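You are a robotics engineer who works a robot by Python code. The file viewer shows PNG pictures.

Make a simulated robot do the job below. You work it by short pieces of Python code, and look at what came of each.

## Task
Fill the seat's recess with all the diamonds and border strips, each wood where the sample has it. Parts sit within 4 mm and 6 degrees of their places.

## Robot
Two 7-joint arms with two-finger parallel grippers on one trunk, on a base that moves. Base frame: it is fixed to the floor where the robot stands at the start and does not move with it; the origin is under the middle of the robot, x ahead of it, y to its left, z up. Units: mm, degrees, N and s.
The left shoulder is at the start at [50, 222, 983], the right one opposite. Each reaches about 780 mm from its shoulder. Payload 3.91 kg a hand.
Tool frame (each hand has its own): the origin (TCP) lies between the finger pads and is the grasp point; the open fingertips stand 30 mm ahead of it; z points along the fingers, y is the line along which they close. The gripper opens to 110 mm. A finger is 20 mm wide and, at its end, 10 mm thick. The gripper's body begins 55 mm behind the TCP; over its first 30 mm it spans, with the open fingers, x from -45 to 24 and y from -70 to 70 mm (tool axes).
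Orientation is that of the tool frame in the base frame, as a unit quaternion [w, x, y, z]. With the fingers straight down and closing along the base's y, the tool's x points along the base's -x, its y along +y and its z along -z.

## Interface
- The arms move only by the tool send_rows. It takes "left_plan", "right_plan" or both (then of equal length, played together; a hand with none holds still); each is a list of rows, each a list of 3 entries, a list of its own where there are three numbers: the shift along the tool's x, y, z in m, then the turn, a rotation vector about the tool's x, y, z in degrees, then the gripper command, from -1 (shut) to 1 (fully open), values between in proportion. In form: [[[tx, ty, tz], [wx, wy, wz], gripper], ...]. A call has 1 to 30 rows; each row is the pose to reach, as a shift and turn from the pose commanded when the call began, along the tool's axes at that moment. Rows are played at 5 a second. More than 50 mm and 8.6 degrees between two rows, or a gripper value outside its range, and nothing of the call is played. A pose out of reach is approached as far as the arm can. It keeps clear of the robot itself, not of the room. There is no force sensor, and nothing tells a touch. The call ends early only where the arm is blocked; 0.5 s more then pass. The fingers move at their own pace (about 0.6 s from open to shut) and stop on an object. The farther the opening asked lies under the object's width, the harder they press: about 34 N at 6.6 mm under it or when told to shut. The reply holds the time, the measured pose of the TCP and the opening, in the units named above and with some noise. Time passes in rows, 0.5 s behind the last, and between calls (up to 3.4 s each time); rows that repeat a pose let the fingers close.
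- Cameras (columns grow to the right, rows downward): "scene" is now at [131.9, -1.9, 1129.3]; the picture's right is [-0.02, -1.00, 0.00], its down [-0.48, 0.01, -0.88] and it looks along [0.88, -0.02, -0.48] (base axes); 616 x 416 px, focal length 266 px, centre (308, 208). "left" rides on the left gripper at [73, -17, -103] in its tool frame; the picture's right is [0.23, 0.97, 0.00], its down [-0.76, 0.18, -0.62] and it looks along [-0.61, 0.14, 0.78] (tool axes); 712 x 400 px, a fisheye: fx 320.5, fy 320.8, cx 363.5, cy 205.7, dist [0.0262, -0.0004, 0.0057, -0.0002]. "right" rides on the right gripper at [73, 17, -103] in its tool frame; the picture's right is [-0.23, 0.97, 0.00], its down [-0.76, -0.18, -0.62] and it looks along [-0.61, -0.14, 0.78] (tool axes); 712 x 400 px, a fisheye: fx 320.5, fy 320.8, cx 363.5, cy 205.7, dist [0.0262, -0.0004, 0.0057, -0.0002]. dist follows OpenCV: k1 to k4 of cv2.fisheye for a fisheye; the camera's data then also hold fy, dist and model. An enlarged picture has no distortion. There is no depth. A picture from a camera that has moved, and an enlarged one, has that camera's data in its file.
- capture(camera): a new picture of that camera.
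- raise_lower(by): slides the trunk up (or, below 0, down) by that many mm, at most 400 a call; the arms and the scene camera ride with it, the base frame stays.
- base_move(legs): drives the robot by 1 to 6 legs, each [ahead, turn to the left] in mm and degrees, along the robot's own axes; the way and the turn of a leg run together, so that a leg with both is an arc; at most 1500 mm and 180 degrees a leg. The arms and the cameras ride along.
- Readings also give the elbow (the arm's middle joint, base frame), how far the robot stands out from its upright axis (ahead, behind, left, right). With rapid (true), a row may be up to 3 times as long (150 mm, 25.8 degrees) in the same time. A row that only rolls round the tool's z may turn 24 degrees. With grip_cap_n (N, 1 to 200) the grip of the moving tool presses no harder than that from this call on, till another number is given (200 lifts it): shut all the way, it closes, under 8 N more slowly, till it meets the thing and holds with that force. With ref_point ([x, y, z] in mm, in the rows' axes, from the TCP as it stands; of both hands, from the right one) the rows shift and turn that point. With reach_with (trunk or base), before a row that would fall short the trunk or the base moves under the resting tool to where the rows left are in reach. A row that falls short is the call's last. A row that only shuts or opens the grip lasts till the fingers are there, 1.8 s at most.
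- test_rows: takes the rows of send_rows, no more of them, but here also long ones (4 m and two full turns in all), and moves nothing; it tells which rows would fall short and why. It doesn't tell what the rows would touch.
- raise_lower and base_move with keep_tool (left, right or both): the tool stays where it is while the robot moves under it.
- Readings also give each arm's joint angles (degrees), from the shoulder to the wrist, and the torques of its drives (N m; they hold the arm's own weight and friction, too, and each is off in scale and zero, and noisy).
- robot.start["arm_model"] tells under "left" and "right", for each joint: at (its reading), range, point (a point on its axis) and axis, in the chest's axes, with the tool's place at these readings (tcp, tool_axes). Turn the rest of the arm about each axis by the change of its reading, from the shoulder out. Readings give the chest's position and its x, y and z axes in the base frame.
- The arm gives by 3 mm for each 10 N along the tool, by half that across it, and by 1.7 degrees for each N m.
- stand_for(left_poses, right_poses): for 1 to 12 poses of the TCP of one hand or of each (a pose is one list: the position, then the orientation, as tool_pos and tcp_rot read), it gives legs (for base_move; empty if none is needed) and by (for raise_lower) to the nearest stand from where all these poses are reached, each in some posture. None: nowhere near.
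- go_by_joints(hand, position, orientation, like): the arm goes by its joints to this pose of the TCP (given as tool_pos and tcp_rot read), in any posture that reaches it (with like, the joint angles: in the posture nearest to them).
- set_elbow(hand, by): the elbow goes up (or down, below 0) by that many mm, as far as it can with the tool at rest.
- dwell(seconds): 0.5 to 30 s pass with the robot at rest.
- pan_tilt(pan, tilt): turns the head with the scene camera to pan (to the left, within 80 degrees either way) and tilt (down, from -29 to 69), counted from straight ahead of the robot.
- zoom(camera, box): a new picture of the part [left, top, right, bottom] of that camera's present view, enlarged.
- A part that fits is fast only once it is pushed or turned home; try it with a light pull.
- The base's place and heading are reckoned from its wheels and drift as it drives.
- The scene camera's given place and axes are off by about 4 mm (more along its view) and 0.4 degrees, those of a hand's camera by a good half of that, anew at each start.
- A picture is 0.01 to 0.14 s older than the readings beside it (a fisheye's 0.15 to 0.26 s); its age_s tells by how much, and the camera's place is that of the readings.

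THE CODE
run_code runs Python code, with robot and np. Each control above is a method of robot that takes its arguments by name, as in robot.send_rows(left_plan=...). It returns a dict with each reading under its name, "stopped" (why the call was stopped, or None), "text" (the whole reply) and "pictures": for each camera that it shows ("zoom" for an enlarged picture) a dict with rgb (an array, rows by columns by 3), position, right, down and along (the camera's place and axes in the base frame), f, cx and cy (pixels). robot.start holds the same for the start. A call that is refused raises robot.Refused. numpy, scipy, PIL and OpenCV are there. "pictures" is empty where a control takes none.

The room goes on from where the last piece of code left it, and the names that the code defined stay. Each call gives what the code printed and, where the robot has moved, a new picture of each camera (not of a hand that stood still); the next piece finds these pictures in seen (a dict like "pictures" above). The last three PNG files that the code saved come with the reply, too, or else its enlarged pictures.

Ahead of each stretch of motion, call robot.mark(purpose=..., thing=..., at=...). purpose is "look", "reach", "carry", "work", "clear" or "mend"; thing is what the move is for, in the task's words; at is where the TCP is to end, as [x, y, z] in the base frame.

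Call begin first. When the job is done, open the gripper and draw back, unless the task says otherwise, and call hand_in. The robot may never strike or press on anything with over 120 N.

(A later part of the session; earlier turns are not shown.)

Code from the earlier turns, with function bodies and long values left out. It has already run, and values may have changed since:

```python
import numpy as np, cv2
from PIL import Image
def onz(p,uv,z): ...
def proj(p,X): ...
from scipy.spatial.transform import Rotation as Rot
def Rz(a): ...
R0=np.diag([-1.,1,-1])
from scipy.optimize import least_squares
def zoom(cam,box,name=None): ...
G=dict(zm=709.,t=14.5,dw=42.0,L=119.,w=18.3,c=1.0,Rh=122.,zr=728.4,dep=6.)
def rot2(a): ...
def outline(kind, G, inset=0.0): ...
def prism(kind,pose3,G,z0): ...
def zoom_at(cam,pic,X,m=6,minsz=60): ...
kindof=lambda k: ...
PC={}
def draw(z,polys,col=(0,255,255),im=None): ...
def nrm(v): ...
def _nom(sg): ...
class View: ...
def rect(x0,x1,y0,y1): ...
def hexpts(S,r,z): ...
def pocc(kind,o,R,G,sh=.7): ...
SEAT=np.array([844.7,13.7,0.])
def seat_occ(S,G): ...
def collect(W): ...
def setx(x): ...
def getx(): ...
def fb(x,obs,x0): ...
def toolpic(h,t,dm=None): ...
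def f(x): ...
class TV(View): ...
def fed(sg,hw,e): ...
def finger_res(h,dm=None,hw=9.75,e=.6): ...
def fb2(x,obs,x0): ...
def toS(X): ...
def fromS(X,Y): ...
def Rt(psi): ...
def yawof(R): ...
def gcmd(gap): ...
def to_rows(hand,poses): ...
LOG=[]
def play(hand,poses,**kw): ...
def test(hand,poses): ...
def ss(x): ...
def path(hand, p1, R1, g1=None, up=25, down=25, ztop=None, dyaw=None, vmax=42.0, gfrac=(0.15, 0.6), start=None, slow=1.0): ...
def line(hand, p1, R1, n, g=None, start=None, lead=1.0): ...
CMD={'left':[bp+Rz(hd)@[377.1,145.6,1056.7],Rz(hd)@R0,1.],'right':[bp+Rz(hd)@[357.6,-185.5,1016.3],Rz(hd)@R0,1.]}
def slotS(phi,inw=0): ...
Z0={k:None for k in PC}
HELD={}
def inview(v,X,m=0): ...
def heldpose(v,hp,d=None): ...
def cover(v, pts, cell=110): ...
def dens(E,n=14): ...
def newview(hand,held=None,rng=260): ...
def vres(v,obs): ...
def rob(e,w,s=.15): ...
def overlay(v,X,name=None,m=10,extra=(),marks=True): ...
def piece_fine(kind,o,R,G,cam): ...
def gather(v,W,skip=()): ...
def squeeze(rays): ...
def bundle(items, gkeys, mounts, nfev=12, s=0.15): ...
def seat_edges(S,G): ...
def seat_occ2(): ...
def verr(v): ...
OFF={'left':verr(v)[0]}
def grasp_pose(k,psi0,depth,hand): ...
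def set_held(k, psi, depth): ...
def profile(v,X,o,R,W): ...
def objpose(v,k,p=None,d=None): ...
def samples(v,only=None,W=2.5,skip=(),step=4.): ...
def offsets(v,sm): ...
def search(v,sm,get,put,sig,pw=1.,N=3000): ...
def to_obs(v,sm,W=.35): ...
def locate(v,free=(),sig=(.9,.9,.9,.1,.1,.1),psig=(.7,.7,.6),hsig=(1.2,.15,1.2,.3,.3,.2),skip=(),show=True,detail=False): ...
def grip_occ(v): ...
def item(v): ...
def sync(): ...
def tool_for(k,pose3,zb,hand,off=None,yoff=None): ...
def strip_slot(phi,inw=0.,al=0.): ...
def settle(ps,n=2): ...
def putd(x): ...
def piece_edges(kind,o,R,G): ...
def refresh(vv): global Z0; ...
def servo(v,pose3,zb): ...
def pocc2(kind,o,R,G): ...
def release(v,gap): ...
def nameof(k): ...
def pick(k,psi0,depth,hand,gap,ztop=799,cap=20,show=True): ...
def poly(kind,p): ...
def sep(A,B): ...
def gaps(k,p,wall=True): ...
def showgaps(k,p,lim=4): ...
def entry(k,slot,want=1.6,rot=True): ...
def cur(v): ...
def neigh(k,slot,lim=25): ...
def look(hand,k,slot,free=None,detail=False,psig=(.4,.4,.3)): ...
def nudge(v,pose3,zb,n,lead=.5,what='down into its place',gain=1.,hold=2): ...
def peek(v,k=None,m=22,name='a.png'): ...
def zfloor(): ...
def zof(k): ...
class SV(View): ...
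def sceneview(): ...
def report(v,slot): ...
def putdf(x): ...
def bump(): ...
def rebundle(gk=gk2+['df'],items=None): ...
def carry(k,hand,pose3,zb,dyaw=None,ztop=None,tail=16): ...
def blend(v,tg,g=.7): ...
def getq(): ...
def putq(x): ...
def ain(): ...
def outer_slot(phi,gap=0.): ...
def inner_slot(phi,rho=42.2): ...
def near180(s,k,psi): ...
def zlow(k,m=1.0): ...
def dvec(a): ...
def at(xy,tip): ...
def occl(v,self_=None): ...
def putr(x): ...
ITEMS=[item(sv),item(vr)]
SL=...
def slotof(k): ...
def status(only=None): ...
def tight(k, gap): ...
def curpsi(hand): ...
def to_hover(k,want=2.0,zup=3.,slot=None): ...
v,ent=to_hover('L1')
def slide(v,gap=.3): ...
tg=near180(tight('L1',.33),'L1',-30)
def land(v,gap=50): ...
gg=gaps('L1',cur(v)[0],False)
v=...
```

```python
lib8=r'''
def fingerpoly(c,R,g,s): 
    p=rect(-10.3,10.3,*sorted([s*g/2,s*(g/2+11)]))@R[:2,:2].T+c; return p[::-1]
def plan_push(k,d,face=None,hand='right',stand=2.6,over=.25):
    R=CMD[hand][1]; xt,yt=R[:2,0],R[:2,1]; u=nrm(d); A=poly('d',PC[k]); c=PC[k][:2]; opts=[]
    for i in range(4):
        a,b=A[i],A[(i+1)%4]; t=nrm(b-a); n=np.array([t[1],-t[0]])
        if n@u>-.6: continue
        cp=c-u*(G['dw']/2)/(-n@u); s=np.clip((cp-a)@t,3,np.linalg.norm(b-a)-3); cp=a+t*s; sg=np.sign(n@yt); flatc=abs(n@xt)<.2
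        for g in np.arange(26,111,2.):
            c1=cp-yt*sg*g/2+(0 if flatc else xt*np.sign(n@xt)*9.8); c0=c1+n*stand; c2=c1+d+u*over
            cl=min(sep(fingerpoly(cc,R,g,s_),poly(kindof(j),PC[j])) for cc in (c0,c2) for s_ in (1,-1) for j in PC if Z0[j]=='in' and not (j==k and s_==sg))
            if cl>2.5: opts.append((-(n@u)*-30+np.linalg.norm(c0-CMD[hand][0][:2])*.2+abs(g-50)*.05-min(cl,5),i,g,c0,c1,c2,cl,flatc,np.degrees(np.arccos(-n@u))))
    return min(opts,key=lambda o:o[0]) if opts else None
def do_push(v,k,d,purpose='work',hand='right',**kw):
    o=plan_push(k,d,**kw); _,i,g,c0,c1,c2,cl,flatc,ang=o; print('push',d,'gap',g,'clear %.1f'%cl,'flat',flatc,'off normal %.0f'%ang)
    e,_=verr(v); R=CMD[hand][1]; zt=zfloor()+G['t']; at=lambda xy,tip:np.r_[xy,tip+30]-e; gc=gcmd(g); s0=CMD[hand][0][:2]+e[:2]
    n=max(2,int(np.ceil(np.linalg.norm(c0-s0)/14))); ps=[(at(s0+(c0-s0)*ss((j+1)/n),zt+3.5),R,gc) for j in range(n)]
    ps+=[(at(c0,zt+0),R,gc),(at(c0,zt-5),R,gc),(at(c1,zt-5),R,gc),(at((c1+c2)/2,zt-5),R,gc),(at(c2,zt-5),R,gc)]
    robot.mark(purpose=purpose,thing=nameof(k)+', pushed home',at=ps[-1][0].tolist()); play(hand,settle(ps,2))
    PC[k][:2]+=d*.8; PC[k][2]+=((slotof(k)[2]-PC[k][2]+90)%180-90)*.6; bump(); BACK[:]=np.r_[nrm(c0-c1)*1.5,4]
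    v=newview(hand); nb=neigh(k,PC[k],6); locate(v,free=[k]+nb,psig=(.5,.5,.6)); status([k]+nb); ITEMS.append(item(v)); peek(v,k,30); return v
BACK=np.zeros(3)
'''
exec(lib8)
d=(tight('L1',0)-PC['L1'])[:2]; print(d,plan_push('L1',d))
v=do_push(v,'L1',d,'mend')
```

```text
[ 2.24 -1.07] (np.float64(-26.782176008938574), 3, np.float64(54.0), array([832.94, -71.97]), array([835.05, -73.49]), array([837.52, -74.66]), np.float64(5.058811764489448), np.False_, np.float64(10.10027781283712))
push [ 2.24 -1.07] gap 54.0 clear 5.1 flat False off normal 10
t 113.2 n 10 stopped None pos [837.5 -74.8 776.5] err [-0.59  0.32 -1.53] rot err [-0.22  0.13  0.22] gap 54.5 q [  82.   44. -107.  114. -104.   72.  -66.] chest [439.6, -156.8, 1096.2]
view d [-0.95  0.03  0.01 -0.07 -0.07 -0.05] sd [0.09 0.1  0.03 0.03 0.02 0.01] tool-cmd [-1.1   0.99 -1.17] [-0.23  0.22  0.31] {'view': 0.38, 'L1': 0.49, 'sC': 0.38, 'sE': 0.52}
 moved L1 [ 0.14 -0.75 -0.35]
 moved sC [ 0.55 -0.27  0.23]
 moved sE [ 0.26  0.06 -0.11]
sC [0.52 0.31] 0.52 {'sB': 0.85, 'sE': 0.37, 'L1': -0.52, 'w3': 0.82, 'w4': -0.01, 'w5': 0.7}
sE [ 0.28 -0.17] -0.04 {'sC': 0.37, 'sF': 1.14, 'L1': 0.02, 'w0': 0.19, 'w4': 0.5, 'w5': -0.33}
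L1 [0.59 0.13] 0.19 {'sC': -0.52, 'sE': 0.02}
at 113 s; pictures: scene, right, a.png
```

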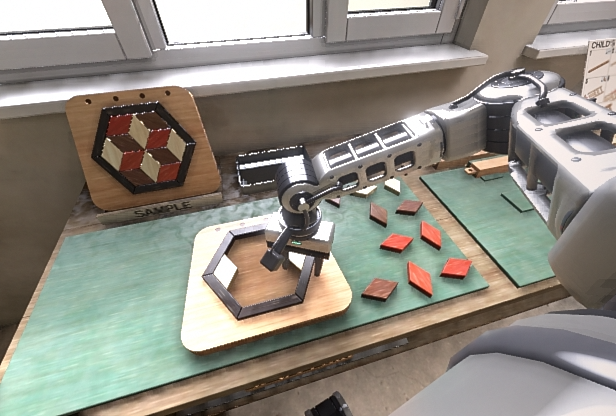

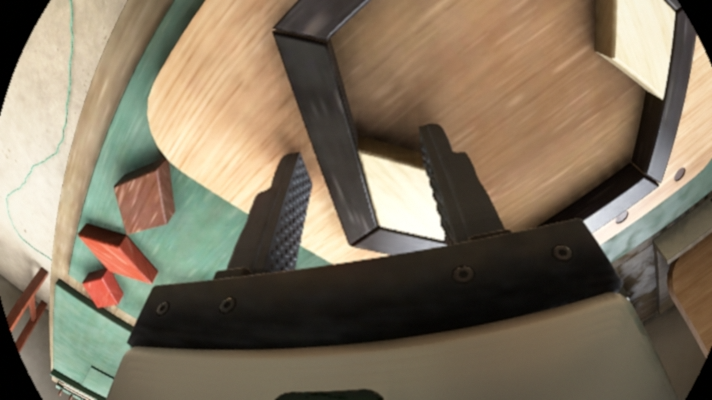

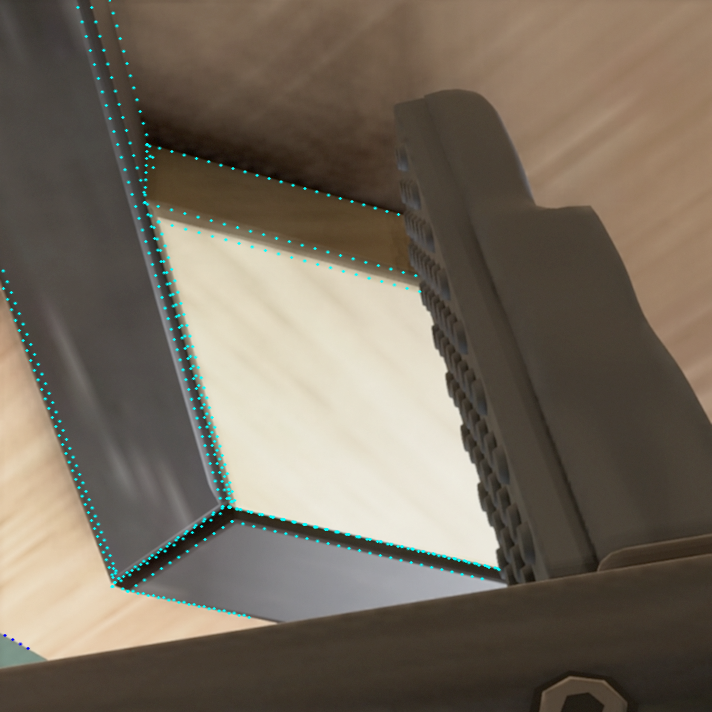

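```python
for k in SL:
    if SL[k][0]=='s':
        s=slotof(k); al=np.clip((rot2(-s[2])@(PC[k]-s)[:2])[0],-.5,.5); PC[k]=strip_slot(SL[k][1],.1,al)
def land(v,gap=50):
    k=v.held; release(v,gap); bump(); BACK[:]=0; v=newview('right'); nb=[j for j in neigh(k,PC[k],6) if j[0]!='s']; locate(v,free=[k]+nb,psig=(.6,.6,.5)); status([k]+nb); ITEMS.append(item(v)); peek(v,k,30); return v
exec(lib8.replace("nb=neigh(k,PC[k],6)","nb=[j for j in neigh(k,PC[k],6) if j[0]!='s']").replace("BACK=np.zeros(3)",""))
def pick(k,psi0,depth=5.3,hand='right',gap=58,ztop=803,cap=20):
    p,R,psi=grasp_pose(k,psi0,depth,hand); p0,Rc,g=CMD[hand]; ps=[]
    if BACK.any(): ps=[(p0+BACK,Rc,g)]
    ps+=path(hand,p,R,gcmd(gap),ztop=ztop,start=ps[0] if ps else None,gfrac=(.25,.7)); ps+=[ps[-1],(p,R,-1.)]; BACK[:]=0
    t=test(hand,ps); assert t=='every row is in reach',t
    robot.mark(purpose='reach',thing=nameof(k),at=p.tolist())
    r=play(hand,ps,grip_cap_n=cap); P0=PC[k].copy(); set_held(k,psi,depth)
    v=newview(hand,k); locate(v,hsig=(1.,.12,1.,.12,.12,.2)); print('part now',*cur(v),'was',P0,'mat %.2f'%G['zm']); ITEMS.append(item(v))
    assert 39.5<r[hand+'_finger_gap']<41.5 and 37<HELD[k][2]<42.8
    return v
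OFF['right']=np.array([-1.4,1.,-1.3])
v=pick('R0',-62.6); peek(v,m=8,name='b.png')
v,ent=to_hover('R0'); peek(v,m=30)
```

```text
t 116.9 n 13 stopped None pos [ 943.5 -278.9  760.4] err [-0.81 -0.88  0.43] rot err [ 0.07 -0.15  0.07] gap 40.1 q [  79.   81. -107.  110. -102.   64.  -73.] chest [439.4, -155.6, 1097.7]
view d [ 0.23 -0.67  0.51 -0.01  0.09 -0.16] sd [0.11 0.12 0.03 0.04 0.02 0.01] tool-cmd [-0.31 -1.13 -0.37] [ 0.15 -0.1   0.13] {'view': 0.37, 'R0': 0.45}
 held [  2.41   0.08  41.56   0.02  -0.05 150.08] sd [0.1  0.05 0.22 0.11 0.11 0.09]
part now [ 942.25 -277.45  110.73] 718.0417462232951 was [ 942.91 -277.02  110.52] mat 717.79
entry [-2.1 -1.8] 1.999999999999994
t 120.8 n 19 stopped None pos [885.   63.  796.9] err [-1.27  0.01 -0.74] rot err [-0.11  0.12 -0.19] gap 0.4 q [  84.   20. -102.   79.  -93.   76.  -78.] chest [438.7, -156.6, 1094.4]
view d [-1.68 -1.14 -0.64  0.08 -0.09  0.04] sd [0.19 0.17 0.15 0.05 0.05 0.04] tool-cmd [-2.8  -0.51 -2.89] [-0.14  0.17 -0.43] {'view': 0.08, 'R0': 0.06}
 held [  2.54   0.04  41.58  -0.01  -0.02 150.01] sd [0.14 0.07 0.39 0.14 0.15 0.11]
part vs slot (part axes) [0.35 2.28] angle -0.49 bottom above floor 17.57 tilt [0.15 0.14]
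gaps {'L0': 1.65}
at 121 s; pictures: scene, right, b.png, a.png
```

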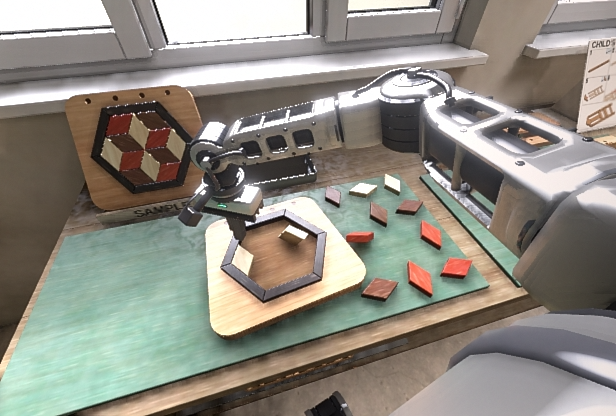

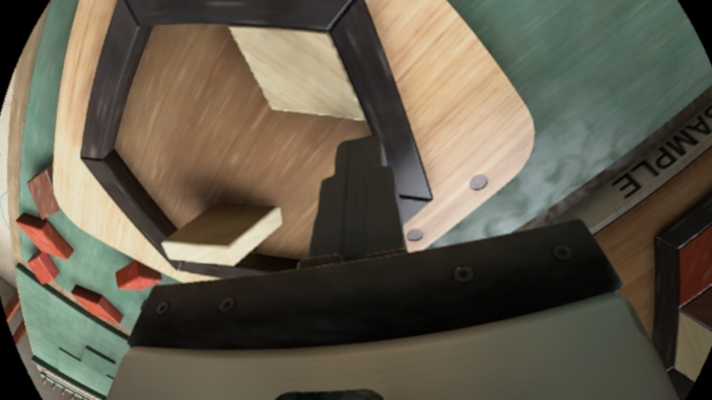

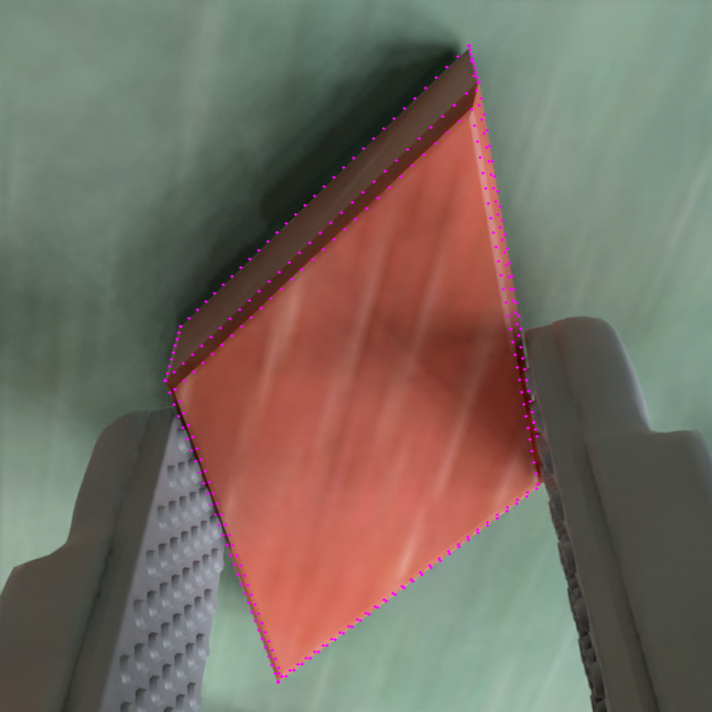

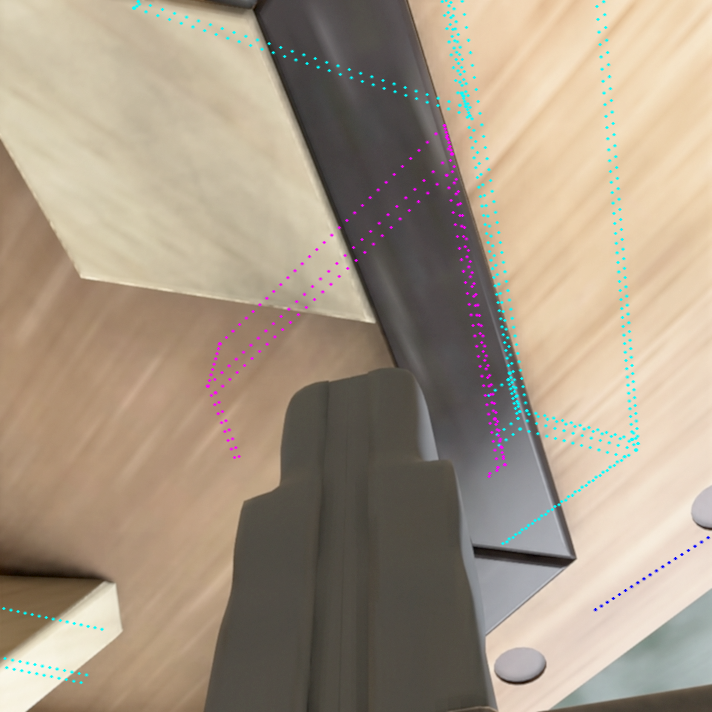

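```python
vpick=ITEMS[-2][0]; ITEMS.pop()
Image.fromarray(vpick.pic['rgb']).resize((1424,800),Image.LANCZOS).save('a.png')
zoom('scene',[190,175,400,345],'b.png'); zoom('scene',[262,205,385,265],'c.png')
for h,c,r in LOG[-3:]: print(r['text'],'\n')
```

```text
time_s: 113.2
left_tool_pos: [554.3, 303.6, 958.7]
left_tcp_rot: [0.001, -0.385, 0.923, -0.001]
left_finger_gap: 109.7
left_joint angles: [104.8, 74.3, -95.9, 120.4, -82.2, 95.0, -123.6]
left_joint torques: [6.19, -1.72, 4.07, -0.9, -0.1, 0.06, 0.07]
left_elbow: [273.0, 339.6, 1120.4]
right_tool_pos: [837.5, -74.8, 776.5]
right_tcp_rot: [-0.001, 0.06, 0.998, -0.002]
right_finger_gap: 54.5
right_joint angles: [82.3, 44.4, -106.9, 113.9, -104.4, 72.2, -65.5]
right_joint torques: [9.66, 1.29, 4.69, 1.34, -0.05, 0.24, 0.08]
right_elbow: [902.5, -340.6, 1059.9]
right joints allow a turn about the tool's z of: [240.0, -110.0]
trunk travel left (down, up): [-339.0, 143.0]
robot x, y, heading: [438.7, -156.3, 35.3]
stands out: [428.0, 293.0, 567.0, 482.0]
chest position: [439.6, -156.8, 1096.2]
chest axes: [[0.8176, 0.5758, 0.0001], [-0.5758, 0.8176, -0.0001], [-0.0001, 0.0001, 1.0]]
head pan, tilt: [-28.0, 46.0] 

time_s: 116.9
left_tool_pos: [554.5, 303.6, 958.7]
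left_tcp_rot: [0.001, -0.385, 0.923, -0.001]
left_finger_gap: 109.7
left_joint angles: [104.6, 74.3, -96.1, 120.5, -82.4, 94.7, -123.6]
left_joint torques: [6.25, -1.56, 4.16, -0.42, -0.15, 0.09, 0.07]
left_elbow: [269.9, 340.9, 1120.6]
right_tool_pos: [943.5, -278.9, 760.4]
right_tcp_rot: [0.001, 0.337, 0.941, 0.001]
right_finger_gap: 40.1
right_joint angles: [78.7, 80.9, -107.3, 110.1, -102.4, 63.9, -73.1]
right_joint torques: [6.46, 2.01, 4.89, 1.35, 0.01, -0.06, 0.06]
right_elbow: [829.0, -510.0, 1077.0]
right joints allow a turn about the tool's z of: [240.0, -100.0]
trunk travel left (down, up): [-339.0, 143.0]
robot x, y, heading: [438.7, -156.3, 35.3]
stands out: [408.0, 293.0, 567.0, 575.0]
chest position: [439.4, -155.6, 1097.7]
chest axes: [[0.8176, 0.5757, 0.0], [-0.5757, 0.8176, 0.0], [0.0, 0.0, 1.0]]
head pan, tilt: [-28.0, 46.0] 

time_s: 120.8
left_tool_pos: [554.4, 303.6, 958.8]
left_tcp_rot: [0.001, -0.385, 0.923, -0.001]
left_finger_gap: 109.7
left_joint angles: [105.0, 74.2, -95.8, 120.3, -82.0, 95.2, -123.6]
left_joint torques: [5.88, -2.2, 4.09, -0.85, -0.11, 0.08, 0.04]
left_elbow: [269.5, 338.9, 1117.1]
right_tool_pos: [885.0, 63.0, 796.9]
right_tcp_rot: [-0.001, 0.063, 0.998, -0.001]
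right_finger_gap: 0.4
right_joint angles: [83.7, 20.4, -101.5, 79.0, -93.2, 75.6, -77.8]
right_joint torques: [14.13, -0.4, 5.65, 0.95, 0.06, 0.0, 0.04]
right_elbow: [891.6, -208.9, 1063.8]
right joints allow a turn about the tool's z of: [250.0, -90.0]
trunk travel left (down, up): [-339.0, 143.0]
robot x, y, heading: [438.7, -156.3, 35.2]
stands out: [547.0, 293.0, 567.0, 375.0]
chest position: [438.7, -156.6, 1094.4]
chest axes: [[0.8176, 0.5757, 0.0], [-0.5757, 0.8176, 0.0], [0.0, 0.0, 1.0]]
head pan, tilt: [-28.0, 46.0]
at 121 s; pictures: a.png, b.png, c.png
```

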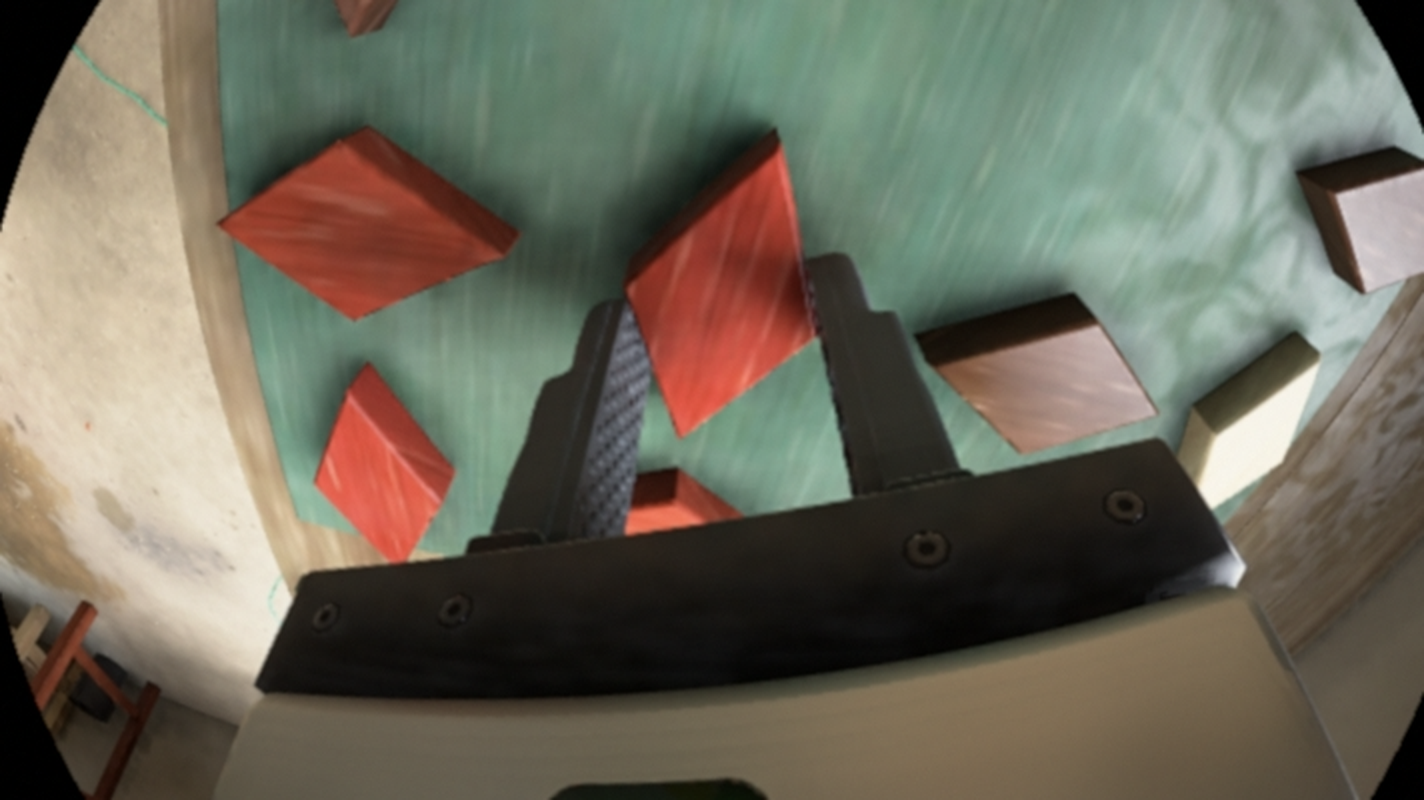

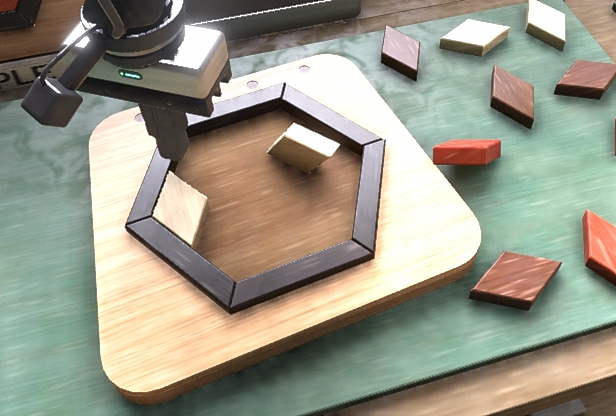

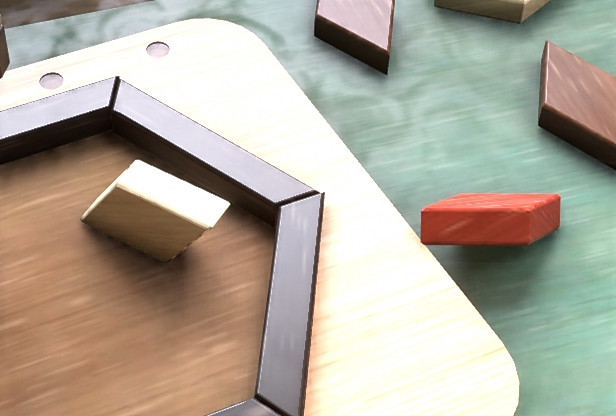

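```python
za=zoom('right',[150,185,300,280]); zb_=zoom('right',[95,240,185,305]); zc=zoom('scene',[272,215,318,252]); zd=zoom('scene',[338,220,384,255])
gm=lambda z:(255*(z['rgb']/255.)**.75).astype(np.uint8)
Image.fromarray(np.hstack([gm(za),gm(zb_)])).save('a.png'); Image.fromarray(np.hstack([gm(zc),gm(zd)])).save('b.png')
zseat=zoom('scene',[195,185,375,345],'c.png')
```

```text
at 121 s; pictures: a.png, b.png, c.png
```

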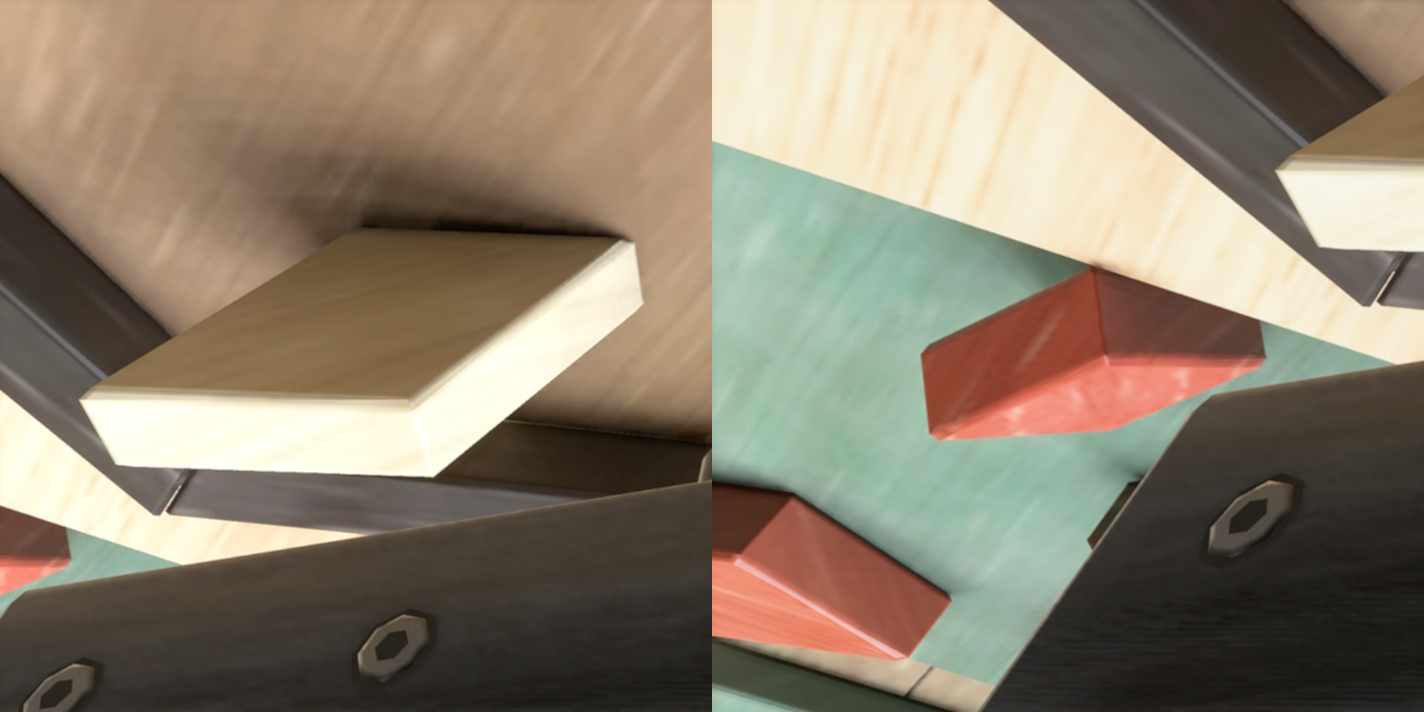

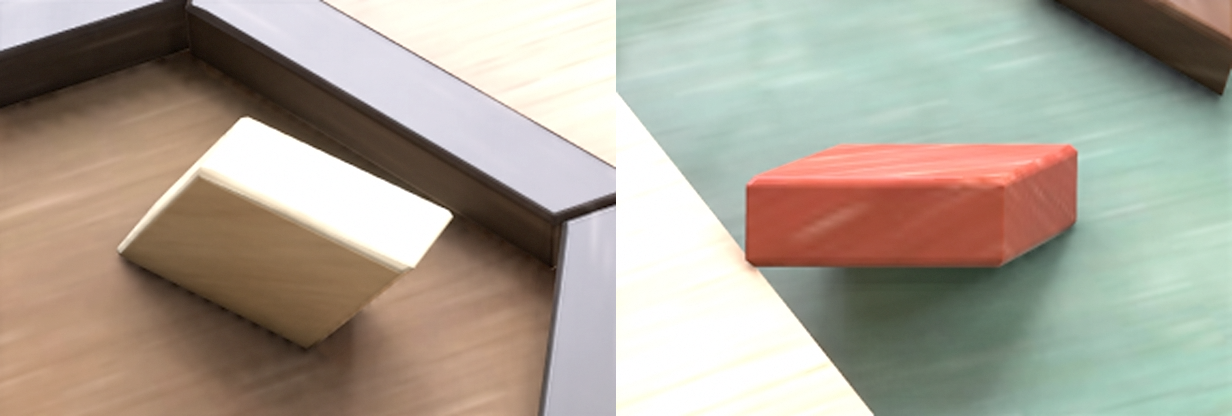

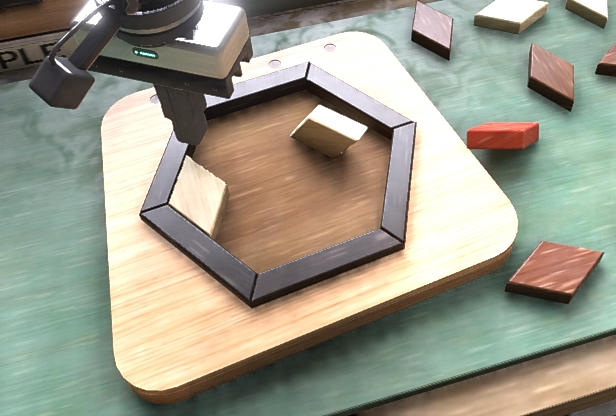

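```python
def flat(p,z):
    if len(p)==6: return np.array(p[:3]),Rot.from_rotvec(np.radians(p[3:])).as_matrix()
    return np.array([p[0],p[1],z]),Rz(p[2])
SE_before=SEAT.copy()
pic=robot.capture(camera='scene')['pictures']['scene']; sv=SV('scene',pic); sv.held=None
pic=robot.capture(camera='right')['pictures']['right']; vr=View('right',pic,0.4); vr.held=None; vr.cmd=[CMD['right'][0].copy(),CMD['right'][1].copy()]
Q=np.array([onz(sv.cp(zseat),uv,zfloor()+G['t']-1)[:2] for uv in [(309,62),(415,123),(405,241),(254,303),(140,215)]]); ang=[-30,-90,-150,150,90]
r=least_squares(lambda x:np.concatenate([x[:2]+rot2(x[2]+a)@[118.3,0]-q for a,q in zip(ang,Q)]),SEAT); print(r.x,r.fun)
def moveseat(new):
    old=SEAT.copy(); d=new[2]-old[2]
    for k in PC:
        if Z0[k]=='in': PC[k]=np.r_[new[:2]+rot2(d)@(PC[k][:2]-old[:2]),PC[k][2]+d]
    SEAT[:]=new
moveseat(r.x); print('seat moved',SEAT-SE_before,np.linalg.norm((SEAT-SE_before)[:2]))
# 6-dof fits from corners: (view, tile, pixel, outline vertex, height)
f_=outline('d',G)
def fit6(obs,x0s):
    def f(x): 
        o,R=flat(x,0); return np.concatenate([(proj(vv.cp(z),o+R@np.r_[f_[i],h])[0]-uv)*np.linalg.norm(o-vv.o)/z['f'] for vv,z,uv,i,h in obs])
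    return min([least_squares(f,x) for x in x0s],key=lambda r:r.cost)
h2=G['t']-G['c2']
def starts(c): return [np.r_[c,Rot.random(random_state=i).as_rotvec(degrees=True)] for i in range(25)]
obsL=[(vr,za,(80,400),0,h2),(vr,za,(411,410),3,h2),(vr,za,(635,243),2,h2),(vr,za,(117,464),0,0),(vr,za,(436,477),3,0),(vr,za,(643,303),2,0),
      (sv,zc,(414,267),0,h2),(sv,zc,(198,166),1,h2),(sv,zc,(118,249),2,h2),(sv,zc,(453,214),0,0),(sv,zc,(244,117),1,0)]
obsL=[(a,b,c,(1 if i==3 else i),h) for a,b,c,i,h in obsL]
rL=fit6(obsL,starts(np.r_[SEAT[:2]+[40,-40],755])); print(rL.x,rL.fun); print(flat(rL.x,0)[1])
for name,idx in (('a',(0,1,2,3)),):
    obsR=[(sv,zd,(747-616,187),2,h2),(sv,zd,(747-616,263),2,0),(sv,zd,(1003-616,266),3,0),(sv,zd,(1004-616,189),3,h2),(sv,zd,(1077-616,151),0,h2),(sv,zd,(1077-616,222),0,0),
          (vr,zb_,(1095-712,268),2,0),(vr,zb_,(1105-712,357),2,h2),(vr,zb_,(921-712,354),3,0),(vr,zb_,(928-712,433),3,h2),(vr,zb_,(1265-712,355),1,h2)]
    rR=fit6(obsR,starts(np.r_[930,-200,735])); print(rR.x,rR.fun); print(flat(rR.x,0)[1])
```

```text
[876.28 -14.66  30.76] [ 0.44 -0.93  3.12 -0.16 -1.63 -0.25 -0.95  1.03 -0.98  0.3 ]
seat moved [ 36.51 -23.09   7.72] 43.19646941844339
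[918.31 -46.34 753.75  29.62 -91.77 -64.67] [ 0.06  0.3   0.49  0.65 -0.08 -0.01  0.3   0.92 -0.17  0.49  0.08  0.6  -0.44  0.82  0.37  0.67 -0.33  0.87  0.04  0.71 -0.15  0.39]
[[-0.35  0.21 -0.91]
 [-0.79  0.46  0.4 ]
 [ 0.51  0.86  0.01]]
[ 936.76 -195.21  728.77  -24.45   36.3   -50.36] [-0.04  0.31 -0.11  0.92 -0.06  0.13 -0.11 -0.28  0.14  0.31 -0.02  0.91 -0.35  0.17  0.2  -0.18 -0.1  -0.34  0.48  0.86  0.28  1.22]
[[ 0.48  0.57  0.67]
 [-0.81  0.57  0.09]
 [-0.33 -0.58  0.74]]
at 121 s; pictures: none, as the robot has not moved
```

```python
PC['L1']=rL.x.copy(); Z0['L1']='odd'; PC['R0']=rR.x.copy(); Z0['R0']='odd'
def register(views,sgs=([2.5,2.5,1.],[1,1,.4],[.5,.5,.2])):
    only=['seat']+[k for k in PC if Z0[k]=='in']; res=[]
    for vv in views:
        for sg in sgs: q=search(vv,samples(vv,only,W=3.5,step=7),lambda:SEAT.copy(),lambda x:moveseat(np.array(x)),sg)
        print(vv.cam,SEAT,round(q,2)); res.append(SEAT.copy())
    return res
def fullcover(vv,cell):
    vv.rng=600; vv.Z0=dict(Z0); vv.tiles=[]
    cover(vv,np.vstack([dens(seat_edges(SEAT,G),24)]+[dens(piece_edges(kindof(k),*flat(PC[k],zof(k)),G)) for k in PC]),cell=cell)
sv.cmd=[np.r_[SEAT[:2],750.],np.eye(3)]
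fullcover(sv,55); fullcover(vr,110)
others=[k for k in PC if Z0[k] is None]
for vv in (sv,):
    search(vv,samples(vv,others),lambda:vv.d,lambda x:setattr(vv,'d',np.array(x)),[.8,.8,.8,.1,.1,.1]); print(vv.d)
res=register([sv]); 
vr.d=np.zeros(6); s1=SEAT.copy(); register([vr]); moveseat(s1)
print('seat moved',SEAT-SE_before,np.linalg.norm((SEAT-SE_before)[:2]))
allp=np.vstack([hexpts(SEAT,175,745)]+[np.r_[PC[k][:2],730] for k in PC]); overlay(sv,allp,'a.png',10)
overlay(sv,np.vstack([hexpts(SEAT,122,745),PC['R0'][:3]+[0,-40,0]]),'b.png',3)
for k in ('R0','L1'):
    E=piece_edges('d',*flat(PC[k],0),G); print(k,np.array([toS(p) for p in E[:,2,0]]),np.array([toS(p) for p in E[:,1,0]]))
```

```text
[-0.78 -1.08  0.41 -0.09  0.02  0.01]
scene [877.61 -13.81  30.05] 0.26
right [877.51 -11.96  30.01] 0.26
seat moved [ 37.85 -22.24   7.01] 43.896567097279515
R0 [[ -39.45 -225.38  715.11]
 [ -21.07 -181.65  714.9 ]
 [ -39.85 -147.89  742.43]
 [ -58.23 -191.62  742.64]] [[ -30.26 -229.18  726.04]
 [ -11.88 -185.45  725.83]
 [ -30.66 -151.7   753.36]
 [ -49.04 -195.43  753.58]]
L1 [[ -9.64 -69.52 774.5 ]
 [ 28.7  -41.59 774.22]
 [ 47.52 -27.55 733.  ]
 [  9.17 -55.48 733.28]] [[-18.34 -57.57 774.6 ]
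 [ 20.   -29.65 774.32]
 [ 38.82 -15.61 733.1 ]
 [  0.47 -43.53 733.38]]
at 121 s; pictures: a.png, b.png
```

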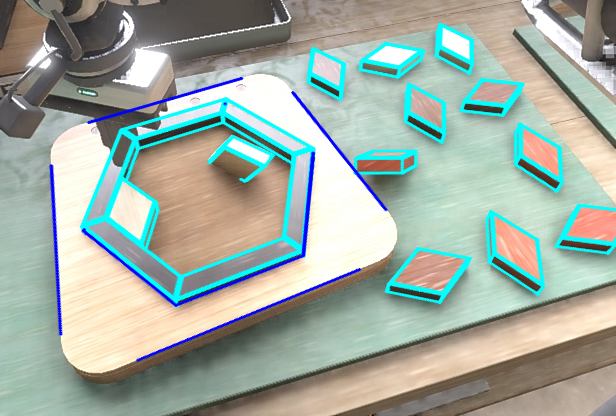

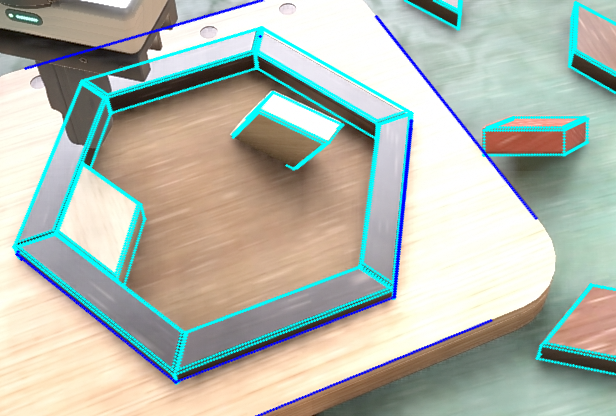

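```python
X=piece_edges('s',*flat(PC['sE'],zfloor()),G).reshape(-1,3)
z=zoom_at('scene',sv.cp(),X,4,30); a=np.vstack([gm(z),overlay(sv,X,None,4)])
X2=piece_edges('s',*flat(PC['sE'],zfloor()),G)[3].reshape(-1,3)
z=zoom_at('scene',sv.cp(),X2,4,30); b=np.vstack([gm(z),draw(sv.cp(z),[p for k in ('sE','sC') for p in prism('s',PC[k],G,zfloor())],im=gm(z))])
Image.fromarray(np.hstack([a,b])).save('a.png')
X=piece_edges('s',*flat(PC['sE'],zfloor()),G).reshape(-1,3)
Image.fromarray(np.hstack([overlay(vr,X2,None,20),overlay(vr,piece_edges('d',*flat(PC['L0'],zfloor()),G).reshape(-1,3),None,20)])).save('b.png')
```

```text
at 121 s; pictures: a.png, b.png
```

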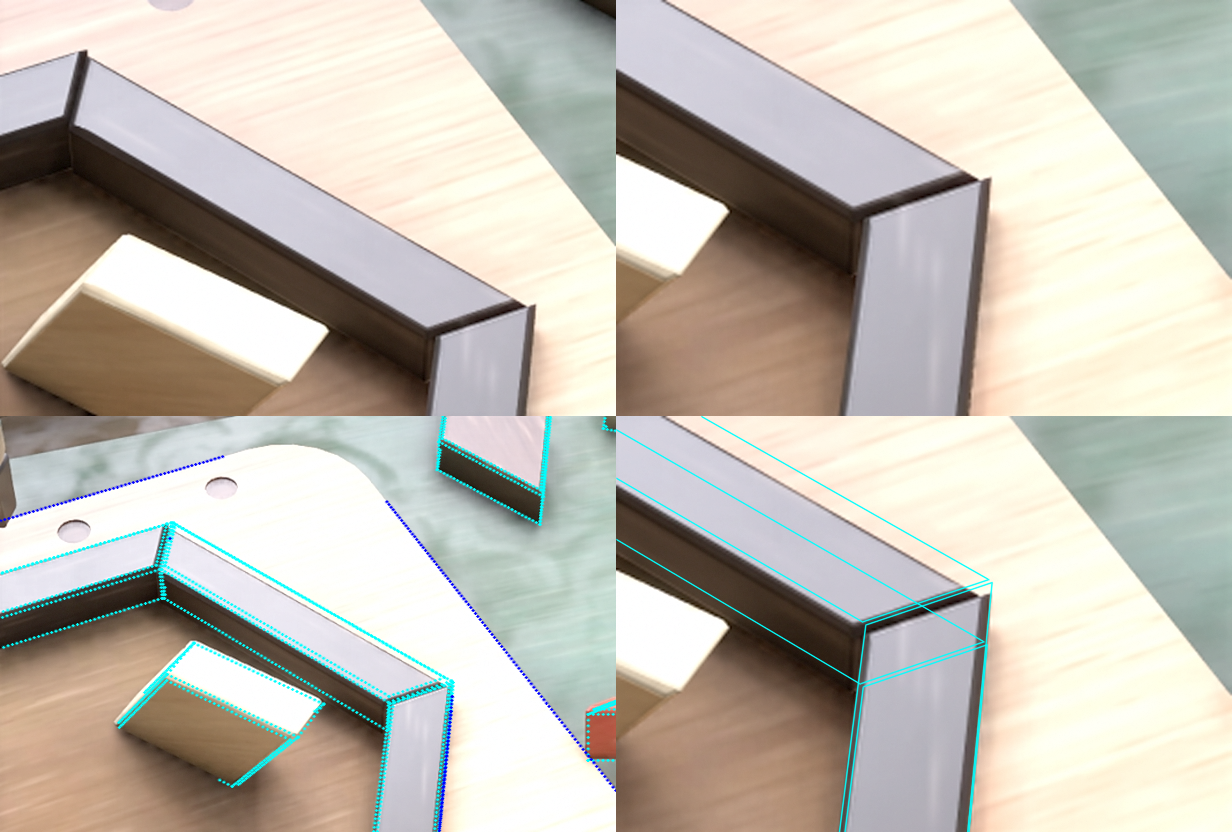

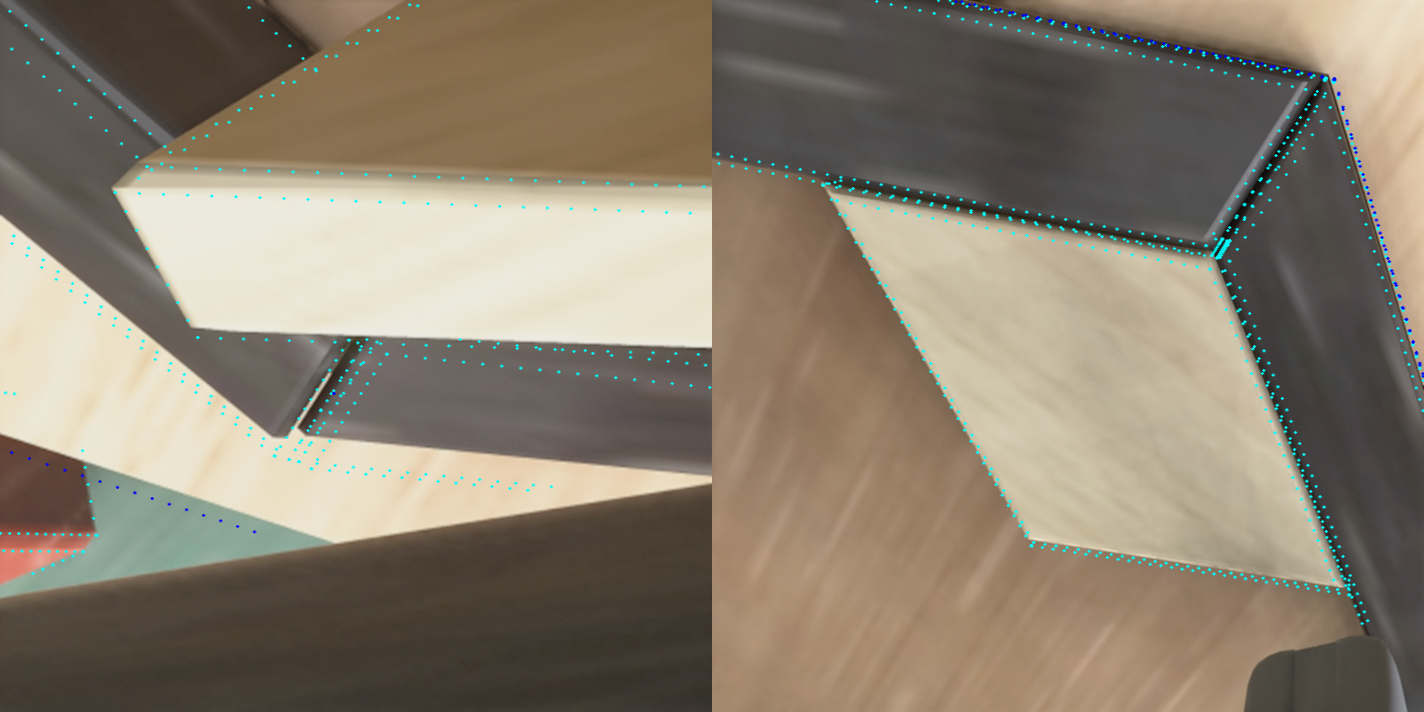

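```python
back=(SE_before-SEAT)[:2]; u=nrm(back); n_in=dvec(95.5); cp=fromS(31,-(G['yl']-G['ks']*31/90))
Rp=Rz(np.degrees(np.arctan2(n_in[1],n_in[0]))-180)@R0; print(yawof(Rp))
c1=cp-n_in*10; c0=c1-u*8; c2=c1+back+u*1; zp=G['zm']+12+30
P_=lambda xy,z:np.r_[xy,z]-OFF['right']
ps=path('right',P_(c0,zp),Rp,-1.,ztop=835)
robot.mark(purpose='mend',thing='seat, to be pushed back to its place',at=ps[-1][0].tolist())
print(len(ps),test('right',ps)); play('right',settle(ps,1))
v=newview('right'); locate(v,skip=('L1','R0','sE')); o,R=v.tool(); print(toS(o),toS(c0)); overlay(v,np.array([o+[x,y,-30] for x in (-50,50) for y in (-50,50)]),'a.png');
```

```text
-54.44878293176366
11 every row is in reach
t 123.4 n 12 stopped None pos [ 989.  -134.3  758.8] err [-0.67  0.09 -2.29] rot err [0.15 0.05 0.19] gap 0.4 q [  81.   53. -105.   89.  -95.   68.  -52.] chest [439.5, -155.7, 1096.0]
view d [-0.63  1.25 -2.41 -0.11 -0.05 -0.01] sd [0.1  0.1  0.05 0.03 0.02 0.01] tool-cmd [-0.92  0.86  2.48] [0.11 0.11 0.26] {'view': 0.39}
[  36.24 -159.28  763.58] [  35.9  -158.92]
at 123 s; pictures: scene, right, a.png
```

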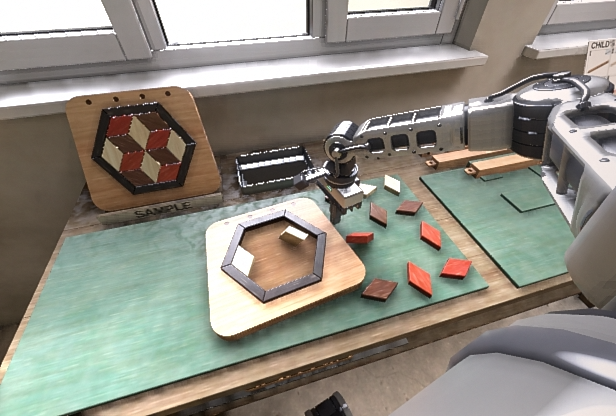

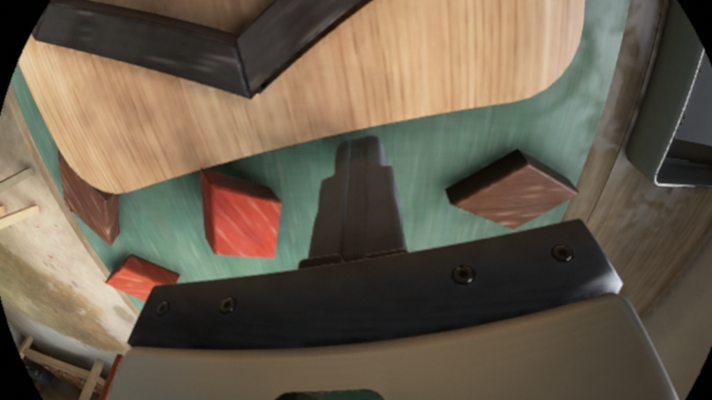

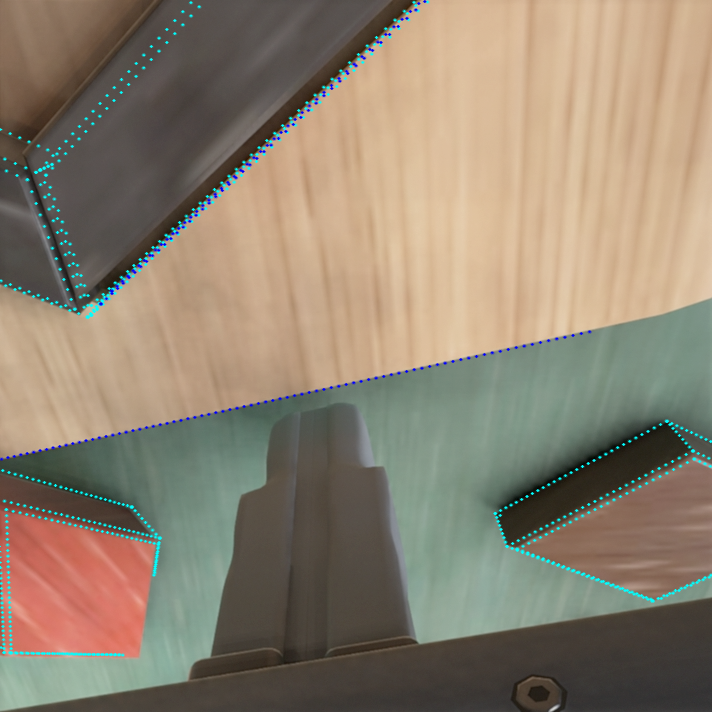

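```python
robot.mark(purpose='mend',thing='seat, pushed back to its place',at=P_(c2,zp).tolist())
ps=[(P_(c0+(c2-c0)*f,zp),Rp,-1.) for f in (.07,.14,.23,.34,.46,.58,.7,.81,.9,.97,1.,1.)]+[(P_(c2-u*5,zp),Rp,-1.)]*2
play('right',ps); zoom('scene',[175,190,400,360],'a.png');
```

```text
t 126.2 n 14 stopped None pos [ 946.1 -109.   760.9] err [-2.27  1.12 -0.19] rot err [ 0.2  -0.1   0.19] gap 0.4 q [  81.   51. -105.   97.  -99.   68.  -42.] chest [439.4, -155.5, 1096.0]
at 126 s; pictures: scene, right, a.png
```

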